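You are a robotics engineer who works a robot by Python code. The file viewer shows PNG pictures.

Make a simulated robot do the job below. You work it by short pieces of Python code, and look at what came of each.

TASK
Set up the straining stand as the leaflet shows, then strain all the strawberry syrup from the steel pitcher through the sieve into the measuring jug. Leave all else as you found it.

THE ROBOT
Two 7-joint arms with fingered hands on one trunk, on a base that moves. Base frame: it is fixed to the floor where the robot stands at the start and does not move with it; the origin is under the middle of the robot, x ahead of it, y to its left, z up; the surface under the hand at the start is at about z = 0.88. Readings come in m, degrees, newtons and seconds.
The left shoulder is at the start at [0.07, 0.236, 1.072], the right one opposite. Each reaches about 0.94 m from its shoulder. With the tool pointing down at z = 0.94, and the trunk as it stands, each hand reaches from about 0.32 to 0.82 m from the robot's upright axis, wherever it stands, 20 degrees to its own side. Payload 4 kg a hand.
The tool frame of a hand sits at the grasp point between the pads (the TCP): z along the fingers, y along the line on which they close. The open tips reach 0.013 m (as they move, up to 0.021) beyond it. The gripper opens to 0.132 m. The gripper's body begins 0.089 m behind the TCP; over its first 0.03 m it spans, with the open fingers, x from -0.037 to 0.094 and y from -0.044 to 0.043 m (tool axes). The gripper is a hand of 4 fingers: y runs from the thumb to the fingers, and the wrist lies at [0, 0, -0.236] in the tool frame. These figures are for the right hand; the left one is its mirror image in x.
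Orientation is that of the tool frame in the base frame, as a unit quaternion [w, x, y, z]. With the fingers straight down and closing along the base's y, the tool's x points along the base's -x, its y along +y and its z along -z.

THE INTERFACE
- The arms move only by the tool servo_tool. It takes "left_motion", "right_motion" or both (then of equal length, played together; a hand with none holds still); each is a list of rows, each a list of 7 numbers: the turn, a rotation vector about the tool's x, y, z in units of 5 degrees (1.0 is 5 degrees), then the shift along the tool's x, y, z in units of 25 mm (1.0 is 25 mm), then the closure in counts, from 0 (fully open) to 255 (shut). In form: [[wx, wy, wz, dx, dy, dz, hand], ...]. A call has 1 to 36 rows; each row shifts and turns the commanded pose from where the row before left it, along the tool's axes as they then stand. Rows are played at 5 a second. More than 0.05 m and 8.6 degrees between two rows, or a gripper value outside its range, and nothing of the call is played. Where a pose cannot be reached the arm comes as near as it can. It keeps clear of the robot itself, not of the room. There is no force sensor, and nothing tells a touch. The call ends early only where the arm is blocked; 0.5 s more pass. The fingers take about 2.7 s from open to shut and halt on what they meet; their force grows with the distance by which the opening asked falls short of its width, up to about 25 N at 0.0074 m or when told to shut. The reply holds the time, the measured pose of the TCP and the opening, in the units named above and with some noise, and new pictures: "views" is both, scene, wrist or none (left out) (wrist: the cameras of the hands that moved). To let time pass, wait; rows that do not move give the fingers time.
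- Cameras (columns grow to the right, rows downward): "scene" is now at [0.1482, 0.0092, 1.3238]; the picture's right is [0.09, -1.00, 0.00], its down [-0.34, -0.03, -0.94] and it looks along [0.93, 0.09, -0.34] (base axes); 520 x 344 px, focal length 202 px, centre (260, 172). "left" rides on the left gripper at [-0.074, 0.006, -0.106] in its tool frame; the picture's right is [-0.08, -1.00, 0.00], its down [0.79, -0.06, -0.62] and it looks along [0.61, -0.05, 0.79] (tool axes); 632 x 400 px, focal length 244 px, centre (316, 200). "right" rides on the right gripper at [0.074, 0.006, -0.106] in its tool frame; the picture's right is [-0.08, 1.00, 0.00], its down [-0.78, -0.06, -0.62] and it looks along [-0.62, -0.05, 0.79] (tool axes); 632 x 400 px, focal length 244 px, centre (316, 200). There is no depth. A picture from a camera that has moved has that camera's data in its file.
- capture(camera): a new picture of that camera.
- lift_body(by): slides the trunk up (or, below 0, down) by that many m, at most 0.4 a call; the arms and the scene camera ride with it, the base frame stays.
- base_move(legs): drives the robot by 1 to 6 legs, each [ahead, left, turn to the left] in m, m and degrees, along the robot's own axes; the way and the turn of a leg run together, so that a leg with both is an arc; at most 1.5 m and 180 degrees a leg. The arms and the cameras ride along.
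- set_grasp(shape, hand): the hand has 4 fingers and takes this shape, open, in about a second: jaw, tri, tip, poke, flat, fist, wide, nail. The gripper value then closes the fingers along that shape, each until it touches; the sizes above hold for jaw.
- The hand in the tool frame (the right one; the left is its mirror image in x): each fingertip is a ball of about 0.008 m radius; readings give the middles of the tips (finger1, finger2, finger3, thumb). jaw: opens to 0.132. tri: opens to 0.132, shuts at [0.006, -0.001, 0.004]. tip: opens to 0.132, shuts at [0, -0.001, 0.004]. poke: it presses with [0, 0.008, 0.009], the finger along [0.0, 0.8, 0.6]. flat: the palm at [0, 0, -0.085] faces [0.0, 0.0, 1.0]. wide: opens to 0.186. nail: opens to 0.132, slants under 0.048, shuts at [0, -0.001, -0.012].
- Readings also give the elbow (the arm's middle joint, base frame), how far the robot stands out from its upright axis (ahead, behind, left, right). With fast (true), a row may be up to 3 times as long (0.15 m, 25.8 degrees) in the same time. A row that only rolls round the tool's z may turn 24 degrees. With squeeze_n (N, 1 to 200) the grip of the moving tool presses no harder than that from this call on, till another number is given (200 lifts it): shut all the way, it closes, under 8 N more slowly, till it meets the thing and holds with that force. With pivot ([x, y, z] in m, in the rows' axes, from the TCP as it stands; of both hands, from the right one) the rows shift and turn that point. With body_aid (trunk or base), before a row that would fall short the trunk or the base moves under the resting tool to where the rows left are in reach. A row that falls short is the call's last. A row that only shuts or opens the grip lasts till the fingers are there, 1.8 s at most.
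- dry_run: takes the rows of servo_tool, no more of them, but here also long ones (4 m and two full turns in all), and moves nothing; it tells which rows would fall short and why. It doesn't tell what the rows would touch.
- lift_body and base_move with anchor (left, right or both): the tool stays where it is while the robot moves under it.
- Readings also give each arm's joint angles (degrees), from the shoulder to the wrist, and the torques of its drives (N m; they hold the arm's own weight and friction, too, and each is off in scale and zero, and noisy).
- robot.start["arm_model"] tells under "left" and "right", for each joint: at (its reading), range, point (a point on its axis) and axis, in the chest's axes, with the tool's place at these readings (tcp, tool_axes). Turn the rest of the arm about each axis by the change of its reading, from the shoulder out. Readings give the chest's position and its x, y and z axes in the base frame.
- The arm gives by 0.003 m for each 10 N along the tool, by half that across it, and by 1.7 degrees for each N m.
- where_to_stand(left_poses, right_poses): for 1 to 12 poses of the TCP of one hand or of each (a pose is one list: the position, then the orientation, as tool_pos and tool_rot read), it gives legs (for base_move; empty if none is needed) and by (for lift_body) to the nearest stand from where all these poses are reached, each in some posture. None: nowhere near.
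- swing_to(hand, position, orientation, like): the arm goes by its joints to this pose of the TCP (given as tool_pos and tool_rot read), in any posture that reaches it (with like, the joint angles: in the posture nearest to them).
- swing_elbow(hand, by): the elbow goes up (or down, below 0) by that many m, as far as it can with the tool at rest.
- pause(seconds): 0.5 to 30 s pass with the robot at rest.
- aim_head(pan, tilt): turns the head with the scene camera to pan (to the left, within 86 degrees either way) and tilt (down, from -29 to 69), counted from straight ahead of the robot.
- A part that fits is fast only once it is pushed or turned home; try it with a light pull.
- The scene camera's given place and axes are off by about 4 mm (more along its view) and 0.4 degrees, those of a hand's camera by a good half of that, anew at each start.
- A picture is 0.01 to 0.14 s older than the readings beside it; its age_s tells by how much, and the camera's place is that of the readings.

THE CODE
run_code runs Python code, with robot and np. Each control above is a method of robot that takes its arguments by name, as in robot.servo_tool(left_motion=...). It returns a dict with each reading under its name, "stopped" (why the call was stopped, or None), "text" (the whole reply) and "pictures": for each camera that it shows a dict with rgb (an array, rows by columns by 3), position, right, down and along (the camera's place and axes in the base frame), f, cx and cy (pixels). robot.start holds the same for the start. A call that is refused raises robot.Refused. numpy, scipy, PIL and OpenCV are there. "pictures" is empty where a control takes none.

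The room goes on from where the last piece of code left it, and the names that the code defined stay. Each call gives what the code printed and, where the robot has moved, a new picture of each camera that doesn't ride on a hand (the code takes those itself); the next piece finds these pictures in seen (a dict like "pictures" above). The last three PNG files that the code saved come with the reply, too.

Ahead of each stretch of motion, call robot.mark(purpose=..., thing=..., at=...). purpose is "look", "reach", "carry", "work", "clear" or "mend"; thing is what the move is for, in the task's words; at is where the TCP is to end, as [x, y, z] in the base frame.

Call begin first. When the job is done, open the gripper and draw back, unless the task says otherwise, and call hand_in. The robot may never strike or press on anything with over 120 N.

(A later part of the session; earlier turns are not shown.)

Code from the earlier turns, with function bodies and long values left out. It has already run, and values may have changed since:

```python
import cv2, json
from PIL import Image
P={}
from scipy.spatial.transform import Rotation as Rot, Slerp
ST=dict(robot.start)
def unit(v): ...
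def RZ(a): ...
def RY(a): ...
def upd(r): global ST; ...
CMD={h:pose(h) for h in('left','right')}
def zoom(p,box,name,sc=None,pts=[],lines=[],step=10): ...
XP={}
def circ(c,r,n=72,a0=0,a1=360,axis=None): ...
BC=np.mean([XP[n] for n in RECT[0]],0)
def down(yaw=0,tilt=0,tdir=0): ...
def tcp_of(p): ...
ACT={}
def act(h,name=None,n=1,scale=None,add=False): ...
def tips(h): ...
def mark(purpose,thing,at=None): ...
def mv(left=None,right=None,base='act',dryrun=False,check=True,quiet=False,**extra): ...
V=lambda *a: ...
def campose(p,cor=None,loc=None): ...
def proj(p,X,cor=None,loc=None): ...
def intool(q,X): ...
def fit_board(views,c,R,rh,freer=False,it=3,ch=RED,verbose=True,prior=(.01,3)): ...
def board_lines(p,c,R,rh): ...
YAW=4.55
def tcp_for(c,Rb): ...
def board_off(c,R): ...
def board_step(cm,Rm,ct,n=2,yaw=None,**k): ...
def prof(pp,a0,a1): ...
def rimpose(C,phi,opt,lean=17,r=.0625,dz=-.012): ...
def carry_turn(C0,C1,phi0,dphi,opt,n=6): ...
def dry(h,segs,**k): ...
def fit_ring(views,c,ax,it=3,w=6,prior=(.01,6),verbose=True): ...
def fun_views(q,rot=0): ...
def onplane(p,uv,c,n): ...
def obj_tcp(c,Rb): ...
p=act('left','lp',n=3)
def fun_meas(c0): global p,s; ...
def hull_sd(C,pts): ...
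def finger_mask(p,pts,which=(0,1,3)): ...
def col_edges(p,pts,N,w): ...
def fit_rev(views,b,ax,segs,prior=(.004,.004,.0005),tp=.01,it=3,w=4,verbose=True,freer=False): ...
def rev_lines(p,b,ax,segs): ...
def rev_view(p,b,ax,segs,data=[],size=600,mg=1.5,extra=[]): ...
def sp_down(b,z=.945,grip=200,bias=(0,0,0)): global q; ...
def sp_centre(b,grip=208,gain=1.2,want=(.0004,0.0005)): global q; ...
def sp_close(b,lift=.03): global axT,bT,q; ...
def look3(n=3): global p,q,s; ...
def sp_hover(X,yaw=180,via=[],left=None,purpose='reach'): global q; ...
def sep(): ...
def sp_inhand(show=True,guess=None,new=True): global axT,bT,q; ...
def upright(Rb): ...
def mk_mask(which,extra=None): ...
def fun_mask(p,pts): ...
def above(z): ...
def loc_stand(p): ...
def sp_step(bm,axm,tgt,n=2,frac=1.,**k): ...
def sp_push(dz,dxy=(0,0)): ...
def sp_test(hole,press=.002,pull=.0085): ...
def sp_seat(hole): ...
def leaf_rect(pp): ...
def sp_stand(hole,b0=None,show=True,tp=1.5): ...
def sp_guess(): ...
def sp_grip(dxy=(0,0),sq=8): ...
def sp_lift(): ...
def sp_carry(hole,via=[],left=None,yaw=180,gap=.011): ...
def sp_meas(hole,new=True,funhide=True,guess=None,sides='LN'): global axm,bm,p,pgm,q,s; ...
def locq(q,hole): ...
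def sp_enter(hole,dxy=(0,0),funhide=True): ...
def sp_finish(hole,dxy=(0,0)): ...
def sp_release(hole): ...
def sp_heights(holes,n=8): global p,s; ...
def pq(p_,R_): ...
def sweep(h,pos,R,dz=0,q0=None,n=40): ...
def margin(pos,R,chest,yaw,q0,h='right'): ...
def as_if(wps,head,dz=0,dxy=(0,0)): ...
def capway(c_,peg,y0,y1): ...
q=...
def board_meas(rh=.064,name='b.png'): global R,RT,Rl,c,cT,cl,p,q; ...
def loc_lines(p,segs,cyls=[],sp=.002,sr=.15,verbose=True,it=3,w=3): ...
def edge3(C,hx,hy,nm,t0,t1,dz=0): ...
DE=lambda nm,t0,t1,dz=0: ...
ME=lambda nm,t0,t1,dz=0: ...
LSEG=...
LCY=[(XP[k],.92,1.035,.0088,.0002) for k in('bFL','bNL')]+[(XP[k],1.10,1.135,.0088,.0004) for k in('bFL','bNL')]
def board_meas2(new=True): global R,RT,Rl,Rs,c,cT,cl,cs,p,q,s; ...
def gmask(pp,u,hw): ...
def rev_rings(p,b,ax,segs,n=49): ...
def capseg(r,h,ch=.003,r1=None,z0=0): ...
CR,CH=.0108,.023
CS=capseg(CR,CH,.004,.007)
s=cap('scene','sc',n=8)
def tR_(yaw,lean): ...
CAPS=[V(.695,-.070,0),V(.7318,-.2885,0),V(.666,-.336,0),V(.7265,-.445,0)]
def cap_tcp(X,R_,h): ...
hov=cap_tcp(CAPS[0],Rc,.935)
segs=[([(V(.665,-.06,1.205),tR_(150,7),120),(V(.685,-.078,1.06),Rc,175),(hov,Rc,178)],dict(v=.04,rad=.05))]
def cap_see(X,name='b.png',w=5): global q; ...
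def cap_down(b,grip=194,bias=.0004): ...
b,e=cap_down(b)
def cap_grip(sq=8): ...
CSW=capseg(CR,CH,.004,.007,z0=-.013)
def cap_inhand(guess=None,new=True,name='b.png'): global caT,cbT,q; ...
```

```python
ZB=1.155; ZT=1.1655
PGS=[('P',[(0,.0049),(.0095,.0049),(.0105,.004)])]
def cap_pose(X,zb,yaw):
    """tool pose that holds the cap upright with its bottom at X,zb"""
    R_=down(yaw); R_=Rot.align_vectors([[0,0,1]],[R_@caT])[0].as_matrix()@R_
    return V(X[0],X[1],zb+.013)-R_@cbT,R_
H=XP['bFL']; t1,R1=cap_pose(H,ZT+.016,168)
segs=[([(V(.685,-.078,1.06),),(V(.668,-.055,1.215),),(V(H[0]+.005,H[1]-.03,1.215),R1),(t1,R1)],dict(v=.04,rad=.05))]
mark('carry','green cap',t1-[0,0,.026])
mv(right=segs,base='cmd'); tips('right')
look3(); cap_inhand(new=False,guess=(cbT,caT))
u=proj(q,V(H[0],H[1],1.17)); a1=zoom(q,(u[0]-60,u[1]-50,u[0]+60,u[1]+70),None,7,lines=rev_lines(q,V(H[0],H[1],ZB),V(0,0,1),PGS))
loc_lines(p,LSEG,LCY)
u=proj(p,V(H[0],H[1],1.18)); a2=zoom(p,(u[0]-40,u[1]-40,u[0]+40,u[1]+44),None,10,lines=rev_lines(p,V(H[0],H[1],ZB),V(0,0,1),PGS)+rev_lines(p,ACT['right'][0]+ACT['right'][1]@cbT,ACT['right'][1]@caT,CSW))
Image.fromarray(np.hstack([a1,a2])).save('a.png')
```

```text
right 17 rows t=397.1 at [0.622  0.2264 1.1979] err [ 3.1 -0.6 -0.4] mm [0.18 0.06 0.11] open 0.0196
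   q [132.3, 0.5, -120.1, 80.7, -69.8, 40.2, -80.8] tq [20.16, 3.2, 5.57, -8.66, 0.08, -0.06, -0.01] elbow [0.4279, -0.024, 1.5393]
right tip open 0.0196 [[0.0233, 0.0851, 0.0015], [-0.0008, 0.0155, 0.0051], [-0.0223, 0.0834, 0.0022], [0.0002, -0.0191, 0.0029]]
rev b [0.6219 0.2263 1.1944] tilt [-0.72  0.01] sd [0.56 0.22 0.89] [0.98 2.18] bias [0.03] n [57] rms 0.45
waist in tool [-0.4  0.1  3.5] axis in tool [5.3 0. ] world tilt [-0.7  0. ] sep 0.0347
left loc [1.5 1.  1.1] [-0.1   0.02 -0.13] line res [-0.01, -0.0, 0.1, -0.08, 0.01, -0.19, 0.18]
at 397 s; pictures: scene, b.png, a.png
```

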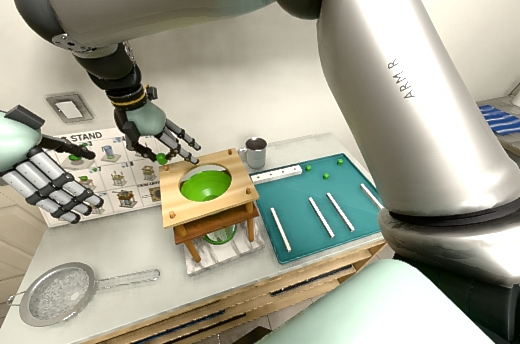

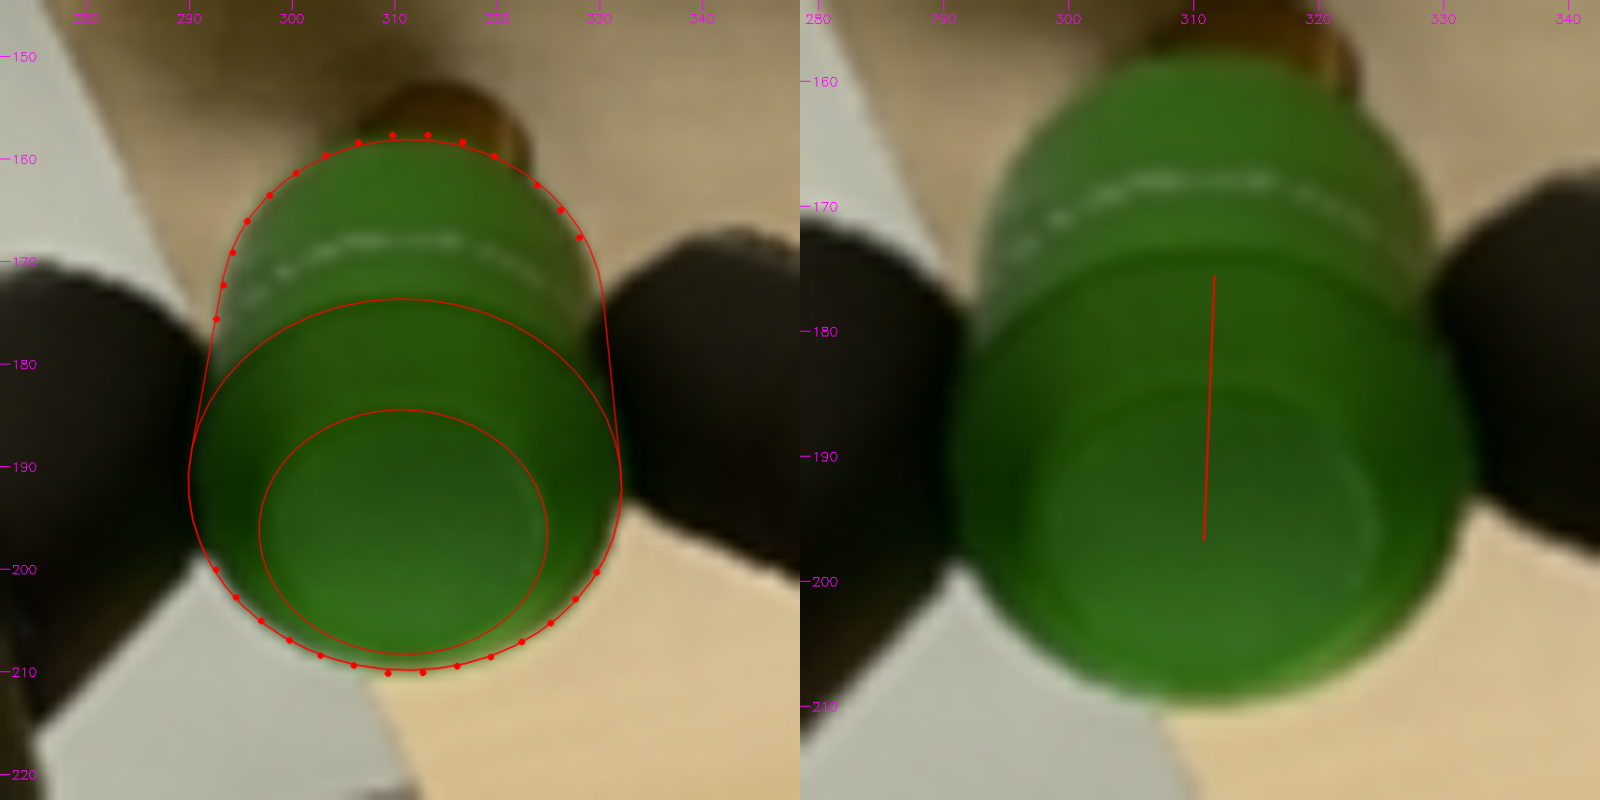

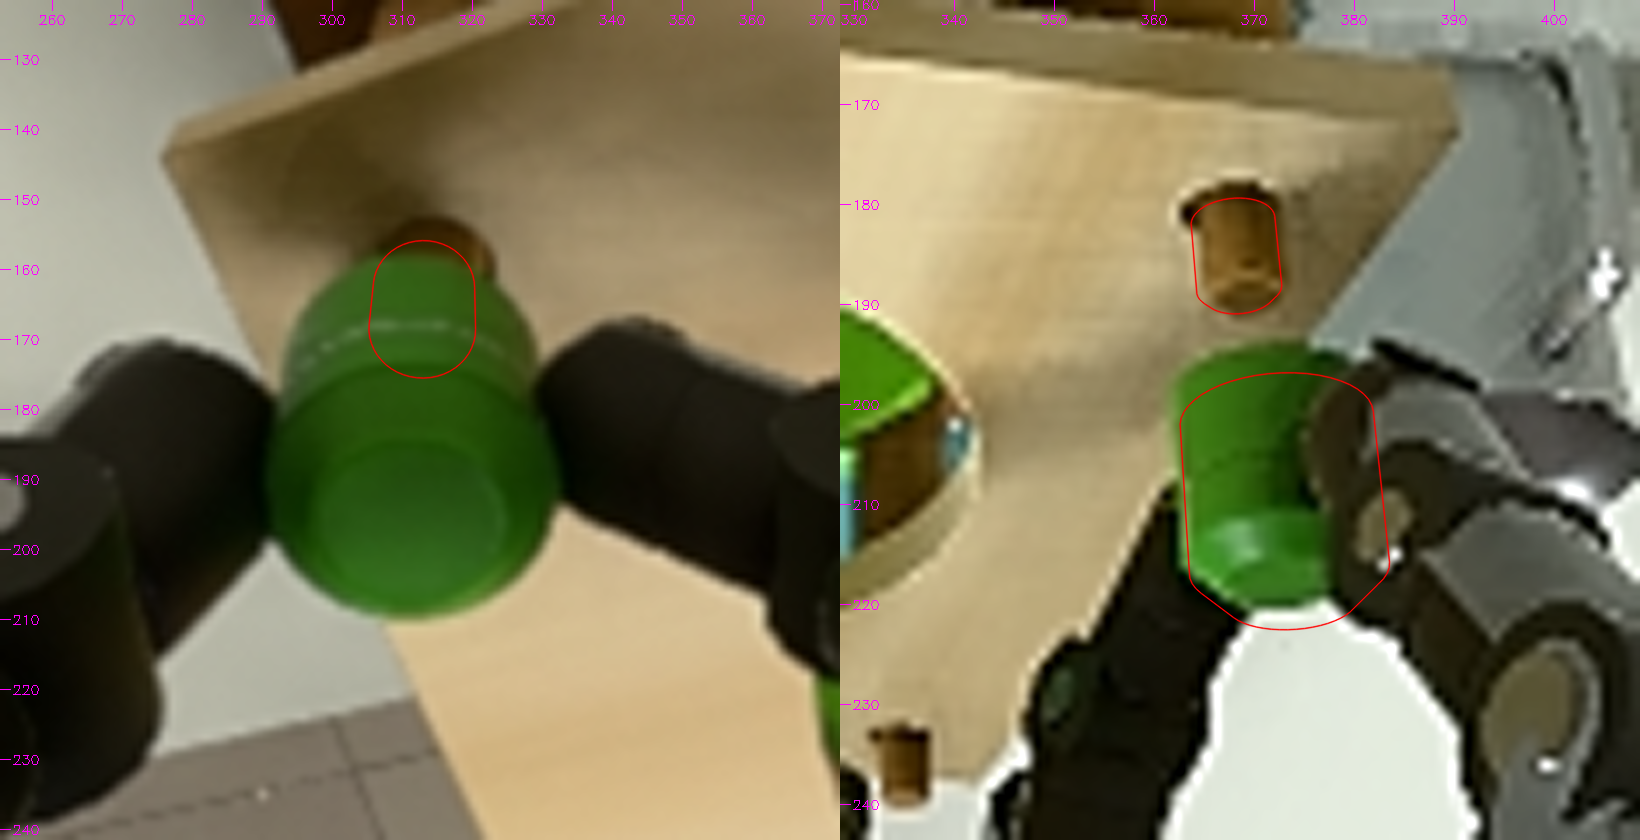

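```python
LBC=V(BC[0],BC[1],ZB); LBR=RZ(YAW)
def loc_board(pp,arcs,edges,prior=(.003,.15),ch=None,verbose=False):
    pp['loc']=np.zeros(6)
    c_,R_,data=fit_board([(pp,arcs,edges,[])],LBC,LBR,.064,ch=ch,prior=prior,verbose=verbose)
    Q=LBR@R_.T; o=campose(pp)[0]; o2=LBC+Q@(o-c_)
    pp['loc']=np.r_[o2-o,Rot.from_matrix(Q).as_rotvec()]; print(pp['cam'],'loc',(pp['loc'][:3]*1000).round(1),np.degrees(pp['loc'][3:]).round(2),[len(d[4]) for d in data])
    return data
qq=P['pegq']; pp=P['pegp']
d1=loc_board(qq,[(-200,60)],[('F',-.1,.1),('R',-.09,.03),('L',-.03,.09)],verbose=True)
d2=loc_board(pp,[(80,200),(-20,80)],[('L',-.09,.09),('R',-.09,.09),('N',-.09,.09),('F',.02,.09)],verbose=True)
zoom(qq,(260,0,632,290),'a.png',4,lines=board_lines(qq,LBC,LBR,.064)+sum([rev_lines(qq,V(*XP[k][:2],ZB),V(0,0,1),PGS) for k in('bFL','bNL','bFR','bNR')],[]),pts=[x for d in d1 for x in d[4][::2]])
zoom(pp,(205,135,400,250),'b.png',8,lines=board_lines(pp,LBC,LBR,.064)+sum([rev_lines(pp,V(*XP[k][:2],ZB),V(0,0,1),PGS) for k in('bFL','bNL','bFR','bNR')],[]),pts=[x for d in d2 for x in d[4][::2]]);
```

```text
board c [0.5488 0.1353 1.1539] rot [-0.03  0.07  4.62] rh 0.064 sd [0.09 0.09 0.18] [0.11 0.13 0.07] rms 0.84 holes []
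right loc [1.5 0.7 1.2] [ 0.03 -0.06 -0.07] [46, 39, 18, 22]
board c [0.5491 0.1371 1.1532] rot [-0.03  0.13  4.54] rh 0.064 sd [0.11 0.28 0.16] [0.05 0.09 0.1 ] rms 1.44 holes []
left loc [ 1.1 -1.   1.9] [ 0.04 -0.13  0.01] [24, 18, 36, 36, 32, 13]
a.png origin 260 0 scale 4
b.png origin 205 135 scale 8
at 397 s; pictures: a.png, b.png
```

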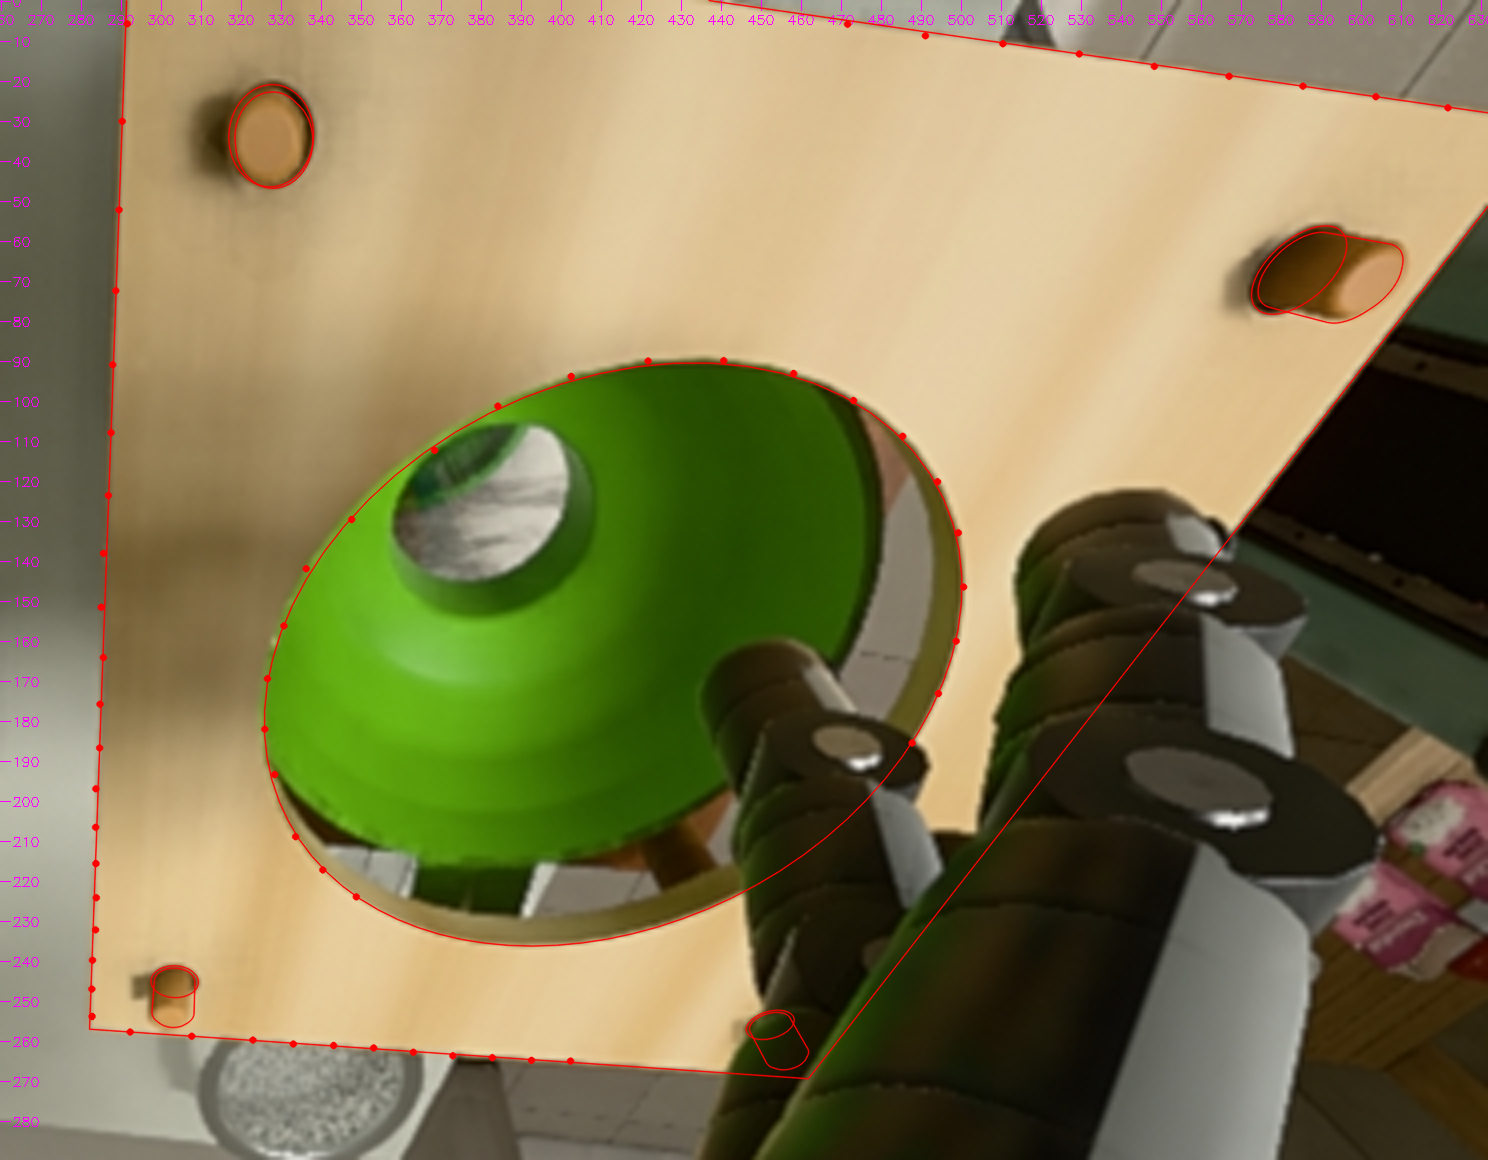

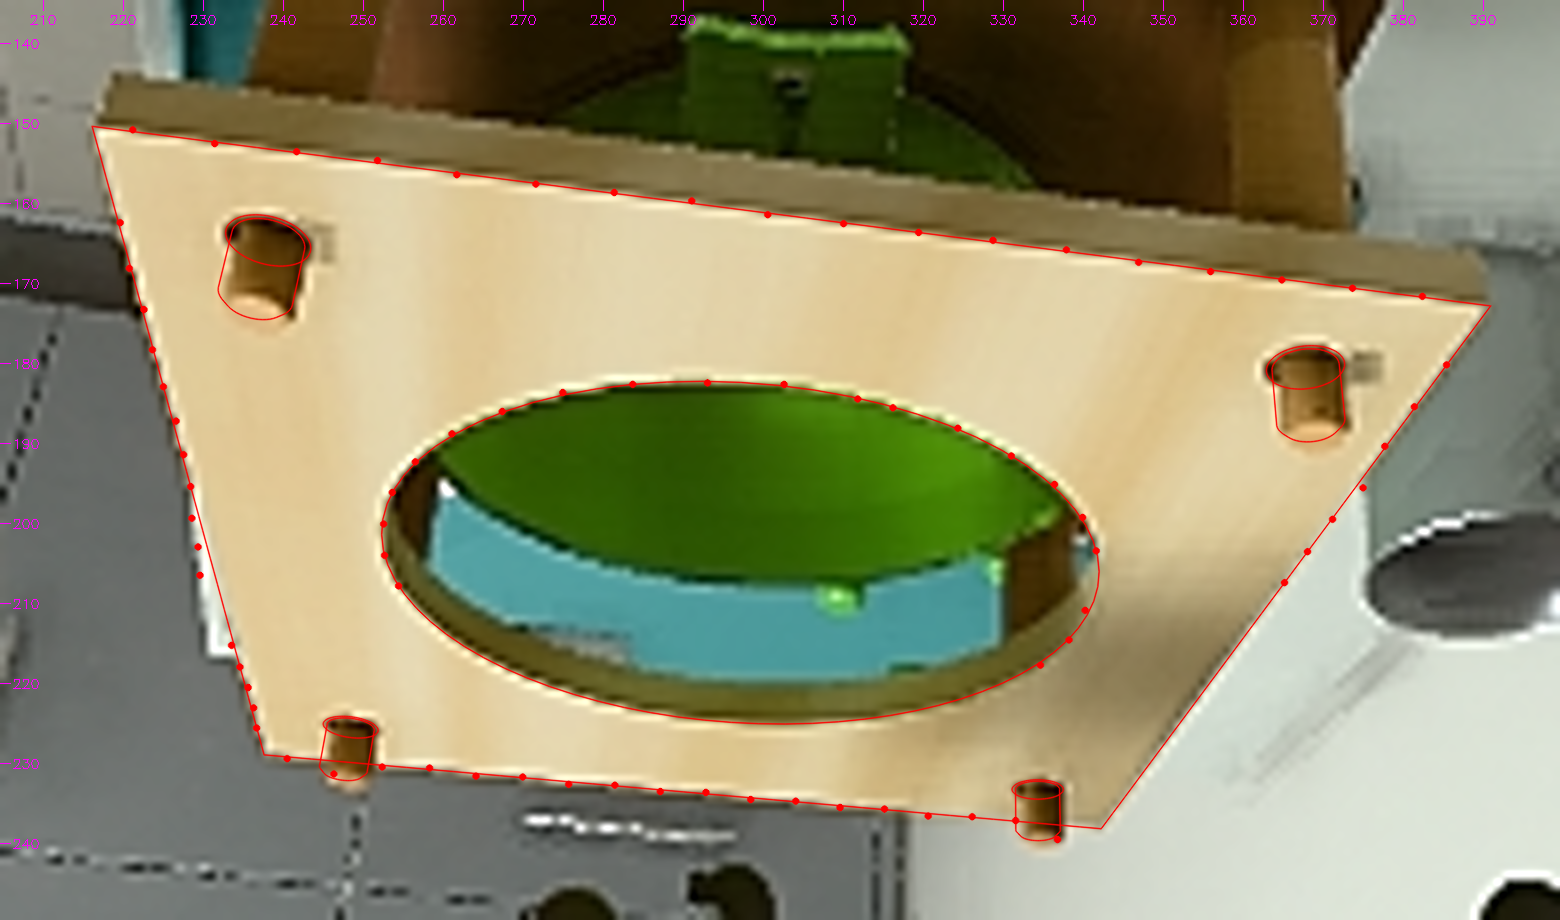

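```python
PEG={k:V(XP[k][0]+.0005,XP[k][1]+.0002,ZB) for k in('bFL','bNL','bFR','bNR')}; ZT=ZB+.0115
PGS=[('P',[(0,.0049),(.0105,.0049),(.0115,.004)])]
def pix(pp,X):
    u=proj(pp,X); H,W=pp['rgb'].shape[:2]
    if (X-campose(pp)[0])@campose(pp)[1][:,2]<.03 or not(4<u[0]<W-5 and 4<u[1]<H-5): return None
    return pp['rgb'][int(round(u[1])),int(round(u[0]))].astype(float)
def woody(c): return c is not None and c[0]>75 and c[0]>c[1]*1.05 and c[0]>c[2]*1.15
def runs(ts,ok,minn=3):
    out=[];i=0
    while i<len(ts):
        if ok[i]:
            j=i
            while j+1<len(ts) and ok[j+1]: j+=1
            if j-i+1>=minn+2: out.append((ts[i+1],ts[j-1]))
            i=j
        i+=1
    return out
def auto_edges(pp,near=None,rng=1.):
    edges=[]; o=campose(pp)[0]
    for nm,f_,n_,L in(('F',lambda t:V(.095,t,0),V(1,0,0),.105),('N',lambda t:V(-.095,t,0),V(-1,0,0),.105),('L',lambda t:V(t,.105,0),V(0,1,0),.095),('R',lambda t:V(t,-.105,0),V(0,-1,0),.095)):
        ts=np.arange(-L+.001,L,.002); ok=[]
        for t in ts:
            X=LBC+LBR@f_(t); ci=pix(pp,X-LBR@n_*.004); co=pix(pp,X+LBR@n_*.004)
            ok.append(woody(ci) and co is not None and not(co[1]>co[0]*1.3 and co[1]>co[2]*1.5) and (near is None or np.linalg.norm(X-near)<rng))
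        edges+=[(nm,a,b) for a,b in runs(ts,ok)]
    ts=np.arange(-180,181,3.); ok=[]
    for t in ts:
        n_=LBR@V(np.cos(np.radians(t)),np.sin(np.radians(t)),0); X=LBC+n_*.064
        ok.append(woody(pix(pp,X+n_*.005)) and pix(pp,X-n_*.004) is not None and (near is None or np.linalg.norm(X-near)<rng))
    return runs(ts,ok),edges
def greenmask(pp,pts):
    """hide outline points that have no green close by or have a dark finger beside them"""
    im=pp['rgb'].astype(float); H,W=im.shape[:2]; m=[]
    c=pts.mean(0)
    for x in pts:
        d=unit(x-c); k=2.0 if pp['cam']!='scene' else 1.2
        a=np.clip(np.round(x-d*k).astype(int),0,[W-1,H-1]); ci=im[a[1],a[0]]
        m.append(not(ci[1]>ci[0]*1.15 and ci[1]>ci[2]*1.3 and ci[1]>35))
    return np.array(m)
def cap_meas(hole,new=True,show=True):
    global q,p,s,bm,axm
    if new: look3()
    G=PEG[hole]
    for pp in(q,p,s): pp['loc']=np.zeros(6)
    q['loc'][:3]=[.001,.001,.001]; dq=loc_board(q,*auto_edges(q,G,.13),prior=(.002,.1))
    p['loc']=P['pegp']['loc'].copy(); dp=loc_board(p,*auto_edges(p),prior=(.003,.15))
    tp,tR=tcp_of(q); w0=tp+q['loc'][:3]+tR@cbT; a0=tR@caT
    w1,a1,_=fit_rev([(q,mk_mask((1,3)))],w0,a0,CSW,w=4,it=3,tp=4,prior=(.001,.001,.0008),verbose=False)
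    w2,axm,data=fit_rev([(q,mk_mask((1,3))),(p,greenmask)],w1,a1,CSW,w=3,it=5,tp=4,prior=(.0015,.0015,.0015))
    bm=w2-axm*.013; print('right cam alone',((w1-a1*.013-V(G[0],G[1],ZT))*1000).round(1))
    print('cap bottom - peg tip',((bm-V(G[0],G[1],ZT))*1000).round(1),'over board',round((bm[2]-ZB)*1000,1),'tilt',np.degrees(axm[:2]).round(1),'sep',round(sep(),4),'tq',ST['right_joint torques'][:4])
    if show:
        ims=[];im2=[]
        for pp,hw,dd in((q,55,dq),(p,30 if 'L' in hole else 20,dp),(s,16,[])):
            u=proj(pp,V(G[0],G[1],(bm[2]+.02+ZB)/2)); box=(u[0]-hw,u[1]-hw,u[0]+hw,u[1]+hw)
            ims.append(cv2.resize(zoom(pp,box,None,int(620/2/hw)+1,lines=rev_lines(pp,bm,axm,CS)+rev_lines(pp,G,V(0,0,1),PGS)+board_lines(pp,LBC,LBR,.064),pts=[x for d in data if d[1] is pp for x in d[2][::2]]+[x for d in dd for x in d[4]]),(620,620)))
            im2.append(cv2.resize(zoom(pp,box,None,int(620/2/hw)+1),(620,620)))
        Image.fromarray(np.vstack([np.hstack(ims),np.hstack(im2)])).save('a.png')
cap_meas('bFL',new=False)
```

```text
right loc [-0.1  1.2  2.6] [ 0.01 -0.02  0.2 ] [11, 11, 24, 4, 17, 4]
left loc [ 1.  -0.7  2. ] [ 0.02 -0.19  0.  ] [69, 4, 6, 7, 36, 36, 4, 4, 15, 3, 4]
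rev b [0.62   0.2279 1.1941] tilt [-3.86  1.48] sd [0.19 0.13 0.13] [1.14 2.36] bias [0.34 0.19] n [57, 53] rms 0.69
right cam alone [ 2.9  0.2 17.6]
cap bottom - peg tip [ 1.8  0.5 14.6] over board 26.1 tilt [-3.9  1.5] sep 0.0347 tq [20.16, 3.2, 5.57, -8.66]
at 397 s; pictures: a.png
```

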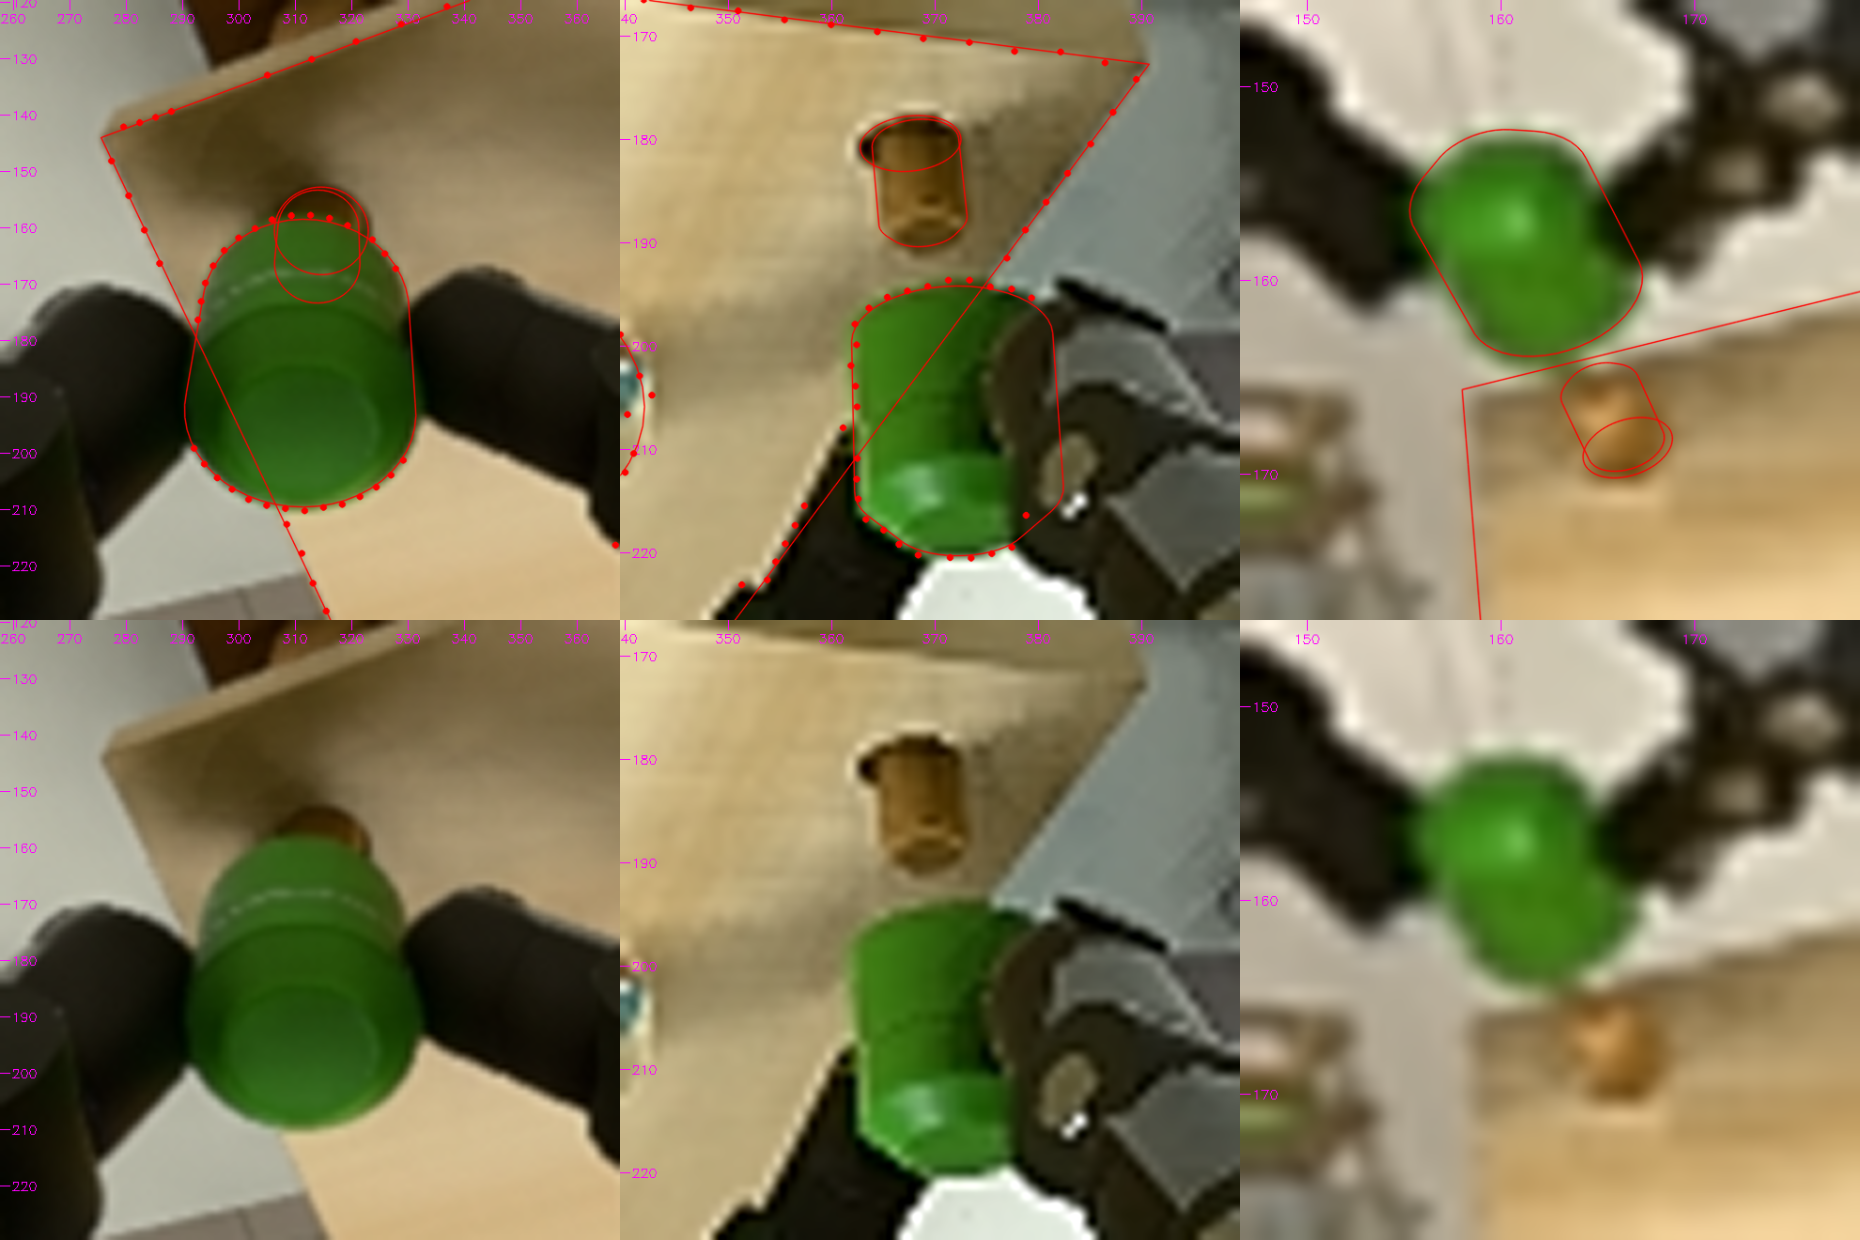

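```python
def cap_step(hole,gap,frac=.6,n=2,keep=.4,dxy=(0,0),**k):
    G=PEG[hole]; Q=Rot.from_rotvec(Rot.align_vectors([[0,0,1]],[axm])[0].as_rotvec()*frac).as_matrix()
    tp=ACT['right'][0]; want=V(G[0]+dxy[0],G[1]+dxy[1],ZT+gap)+Q@(tp-bm); off=(tp-CMD['right'][0])*keep
    print('shift',((want-tp)*1000).round(1)); mv(right=[([(want-off,Q@CMD['right'][1])],dict(n=n))],base='cmd',**k)
cap_step('bFL',.0025)
cap_meas('bFL')
```

```text
shift [ -1.1  -0.8 -12.2]
right 2 rows t=398.1 at [0.6194 0.2247 1.1849] err [-0.2 -1.1 -0.9] mm [-0.32  0.05  0.2 ] open 0.0196
   q [130.6, 1.1, -120.3, 80.2, -69.3, 41.0, -81.3] tq [21.43, 3.37, 5.93, -7.88, 0.05, -0.06, 0.07] elbow [0.4388, -0.0266, 1.5282]
right loc [0.6 1.7 3.8] [-0.   -0.41  0.04] [9, 12, 22, 18, 4]
left loc [ 1.2 -0.9  2. ] [ 0.05 -0.16 -0.02] [22, 27, 12, 4, 4, 36, 36, 3, 21, 3, 4]
rev b [0.6188 0.227  1.1818] tilt [-1.35 -0.24] sd [0.16 0.12 0.14] [0.98 1.78] bias [0.44 0.19] n [57, 50] rms 0.71
right cam alone [ 1.6 -0.5  5.6]
cap bottom - peg tip [-0.  -0.   2.3] over board 13.8 tilt [-1.3 -0.2] sep 0.0347 tq [21.43, 3.37, 5.93, -7.88]
at 398 s; pictures: scene, a.png
```

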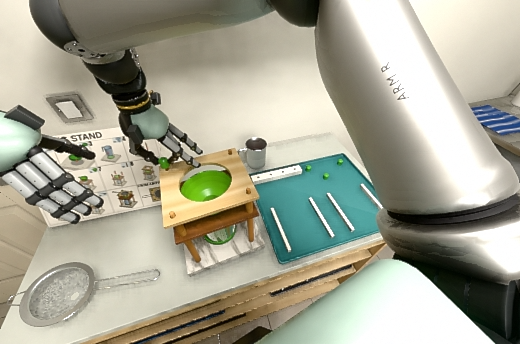

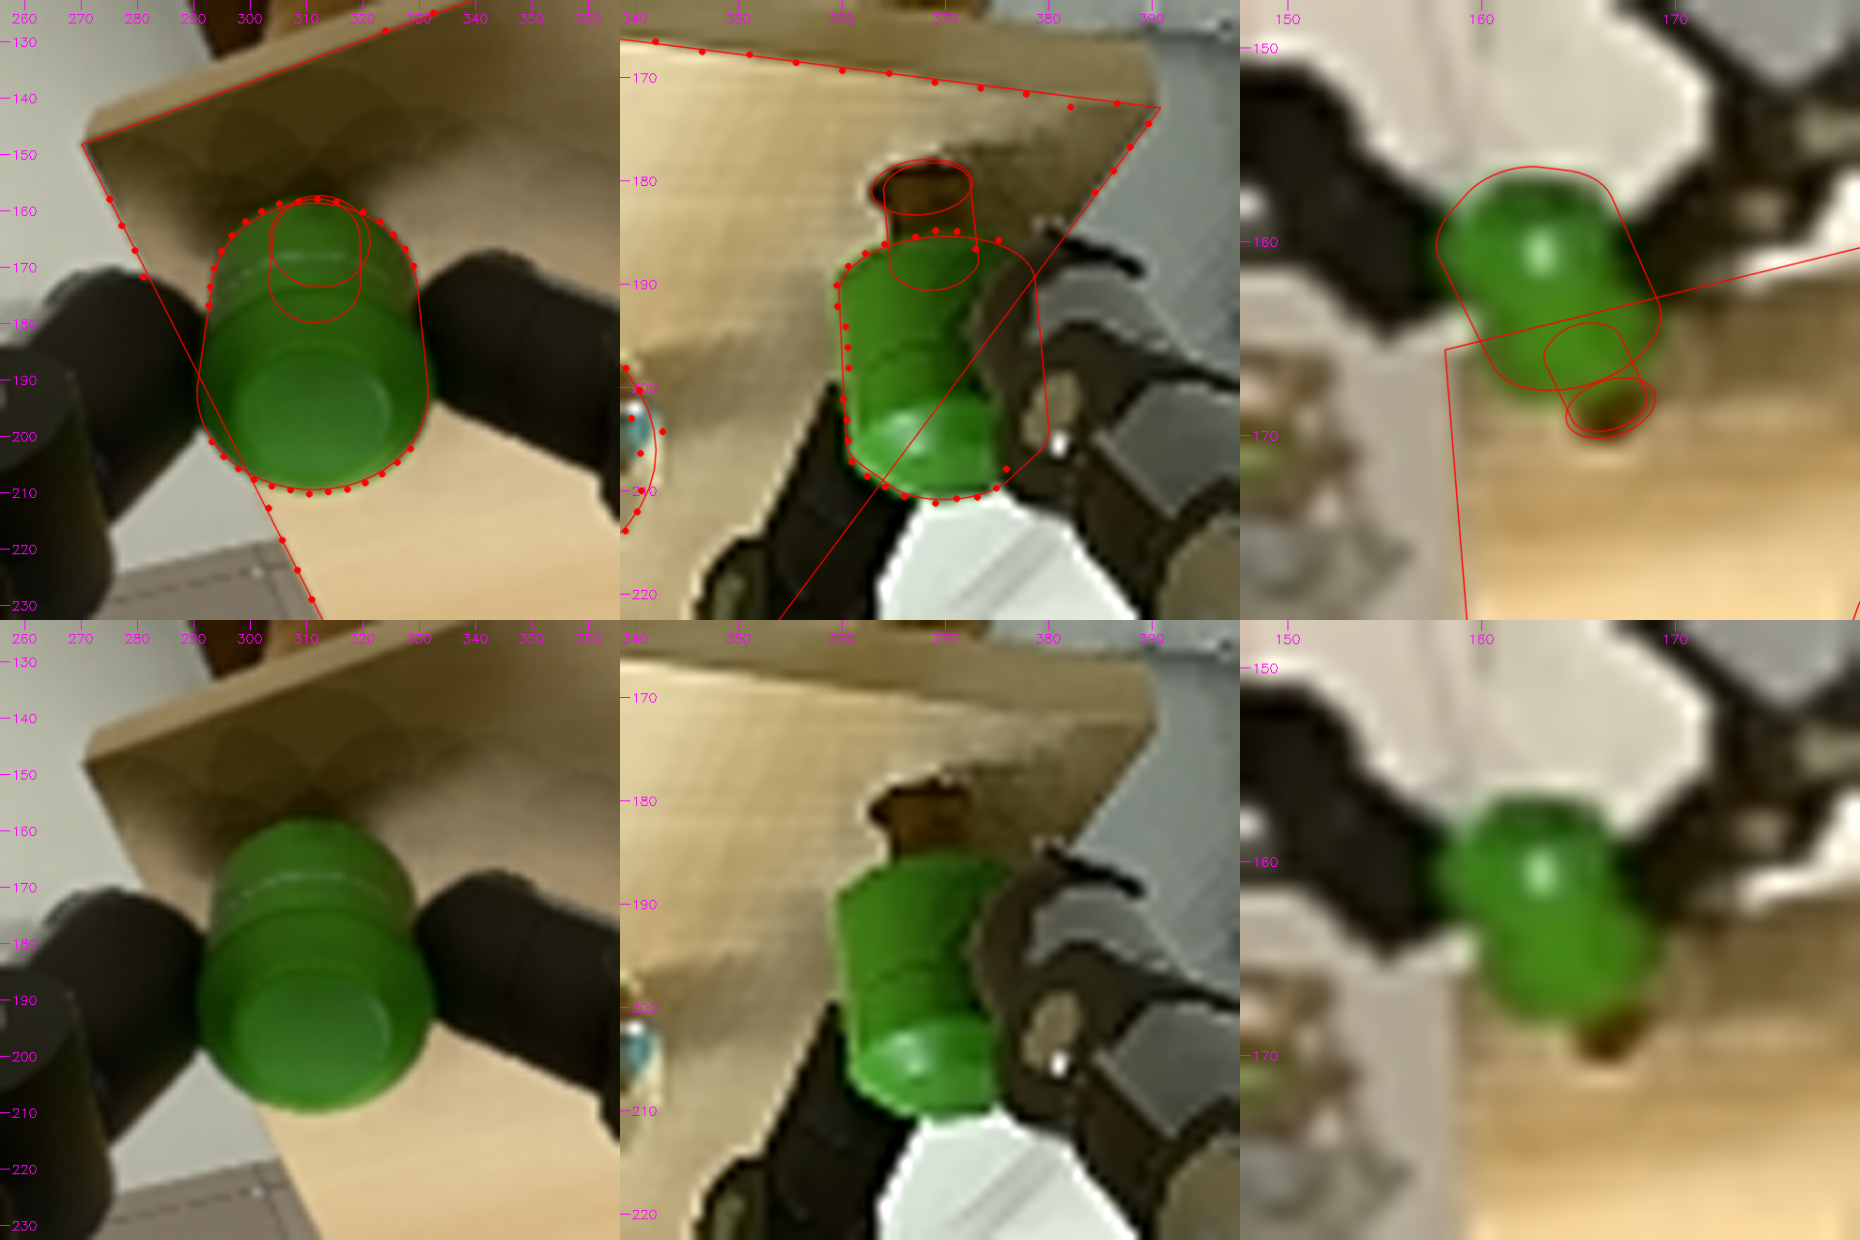

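```python
def cap_lower(dz,n=2,dxy=(0,0)):
    p0=CMD['right'][0]; mv(right=[([(p0+[dxy[0],dxy[1],-dz],)],dict(n=n,ease=False))],base='cmd')
cap_lower(.008,dxy=(-.0003,.0003))
cap_meas('bFL')
```

```text
right 2 rows t=398.8 at [0.6202 0.2247 1.177 ] err [ 0.9 -1.5 -0.9] mm [-0.36  0.08  0.13] open 0.0196
   q [129.8, 1.2, -120.3, 80.6, -68.8, 40.0, -80.7] tq [21.2, 3.44, 6.33, -7.69, 0.18, -0.12, 0.12] elbow [0.4415, -0.0291, 1.5239]
right loc [0.8 2.2 1.9] [-0.   -0.05  0.18] [3, 6, 11, 19, 20]
left loc [ 1.  -1.4  1.6] [ 0.01 -0.13  0.01] [22, 24, 12, 2, 37, 35, 4, 22]
rev b [0.6192 0.2272 1.1727] tilt [-3.04  1.42] sd [0.19 0.11 0.13] [1.07 2.05] bias [0.31 0.39] n [58, 48] rms 0.77
right cam alone [ 1.8 -0.6 -4.2]
cap bottom - peg tip [ 0.7 -0.2 -6.8] over board 4.7 tilt [-3.   1.4] sep 0.0347 tq [21.2, 3.44, 6.33, -7.69]
at 399 s; pictures: scene, a.png
```

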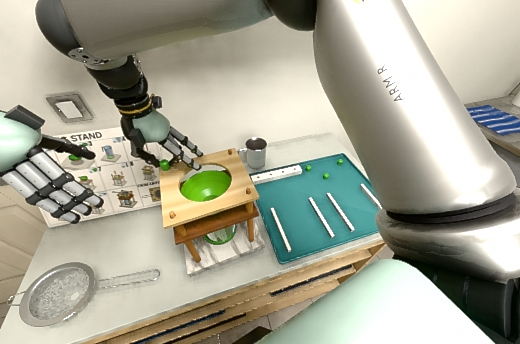

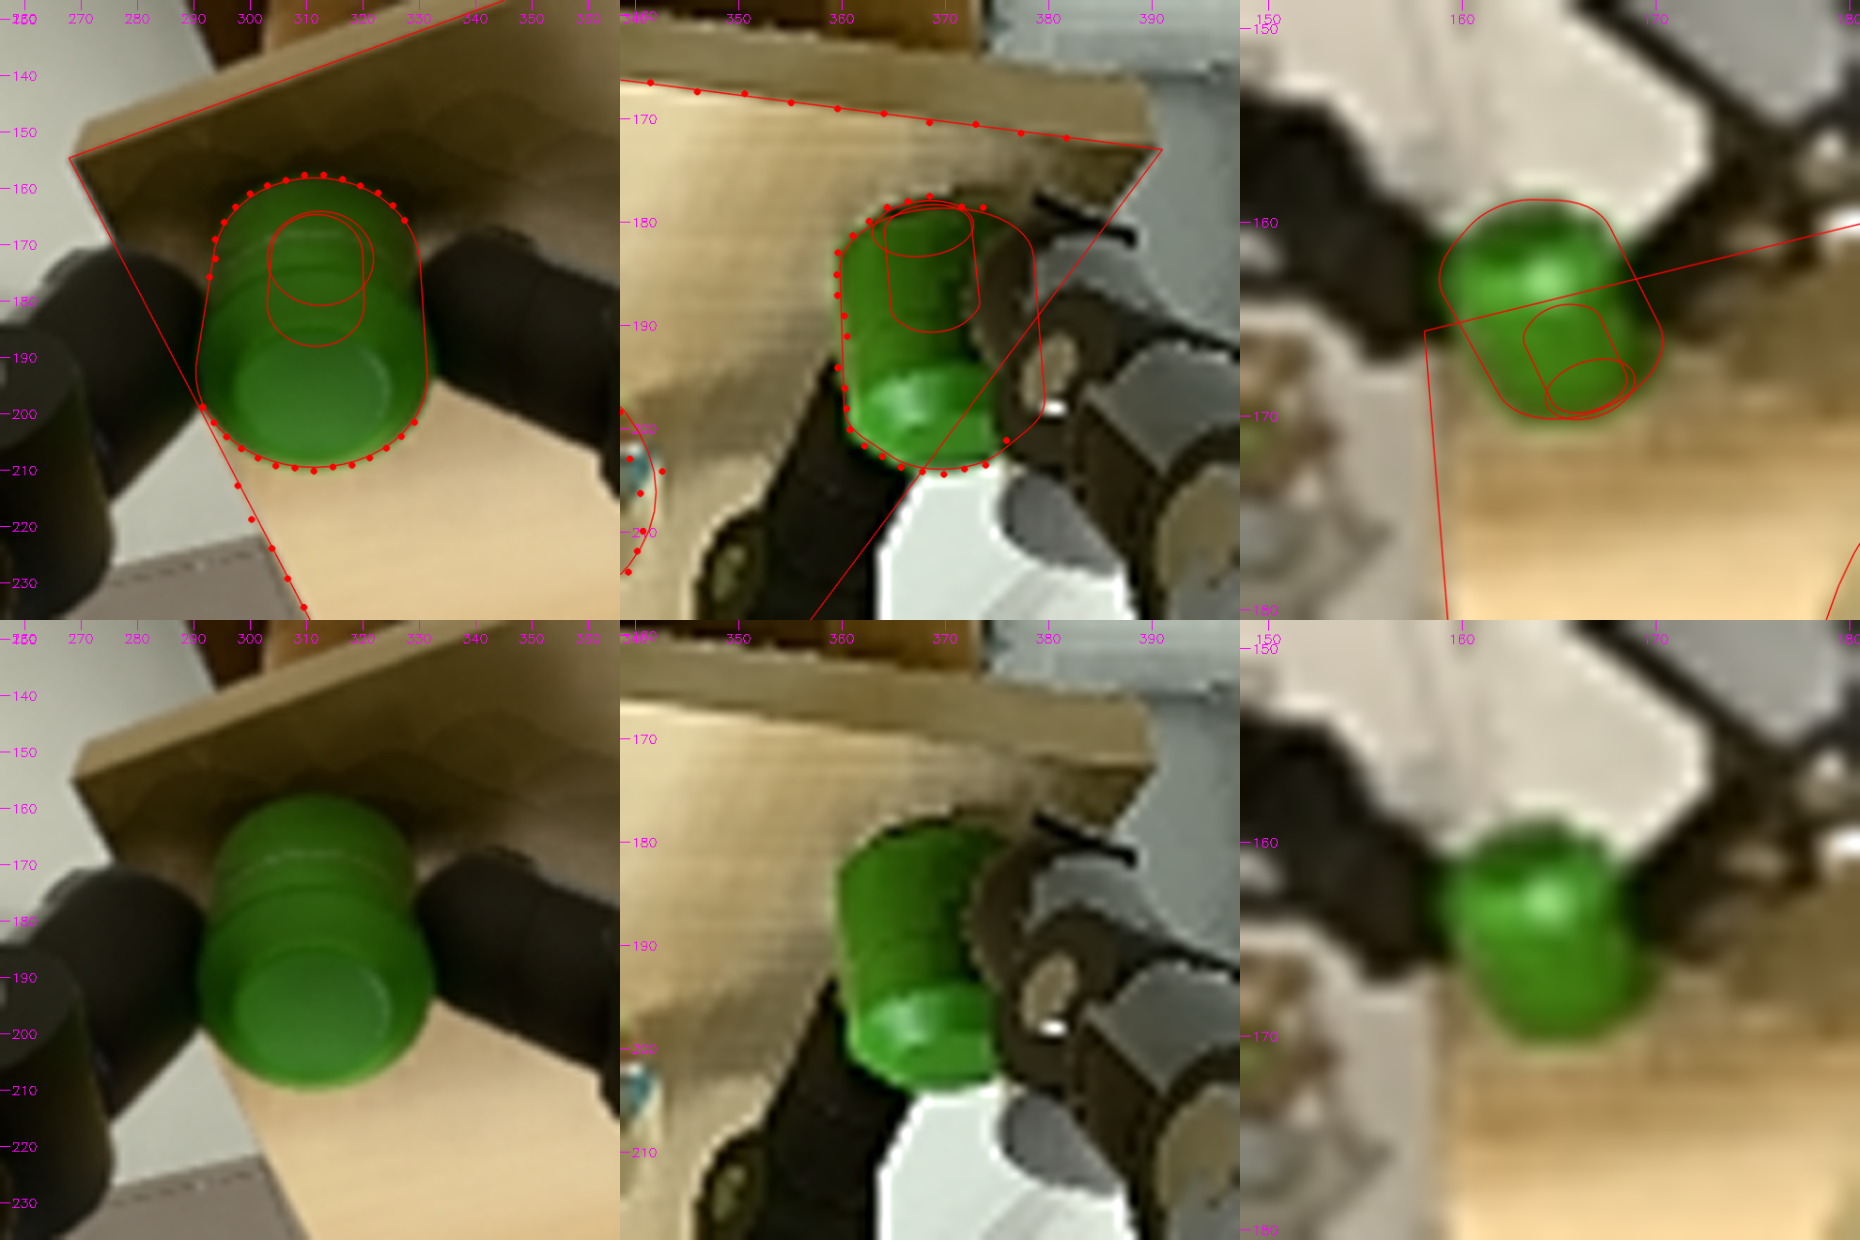

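```python
cap_lower(.008,dxy=(-.0003,.0003))
cap_meas('bFL'); tips('right')
```

```text
right 2 rows t=399.7 at [0.6205 0.226  1.171 ] err [ 1.5 -0.4  1.1] mm [-0.23 -0.07  0.19] open 0.0199
   q [129.2, 1.3, -120.4, 80.8, -68.5, 39.3, -80.4] tq [17.96, 2.96, 5.35, -6.06, 0.19, -0.14, 0.13] elbow [0.4454, -0.0282, 1.5246]
right loc [0.5 0.9 2.7] [-0.   -0.07  0.12] [4, 12, 20, 20]
left loc [ 1.1 -1.3  1.7] [ 0.04 -0.18  0.13] [22, 24, 11, 37, 34, 4, 4, 21]
rev b [0.6196 0.2269 1.1691] tilt [-3.85  1.33] sd [0.13 0.11 0.13] [0.94 1.57] bias [0.22 0.33] n [59, 47] rms 0.57
right cam alone [ 1.8 -0.6 -9.2]
cap bottom - peg tip [  1.3  -0.4 -10.4] over board 1.1 tilt [-3.8  1.3] sep 0.0347 tq [17.96, 2.96, 5.35, -6.06]
right tip open 0.0199 [[0.0233, 0.0851, 0.0015], [-0.0008, 0.0155, 0.0051], [-0.0223, 0.0834, 0.0022], [0.0002, -0.0191, 0.0029]]
at 400 s; pictures: scene, a.png
```

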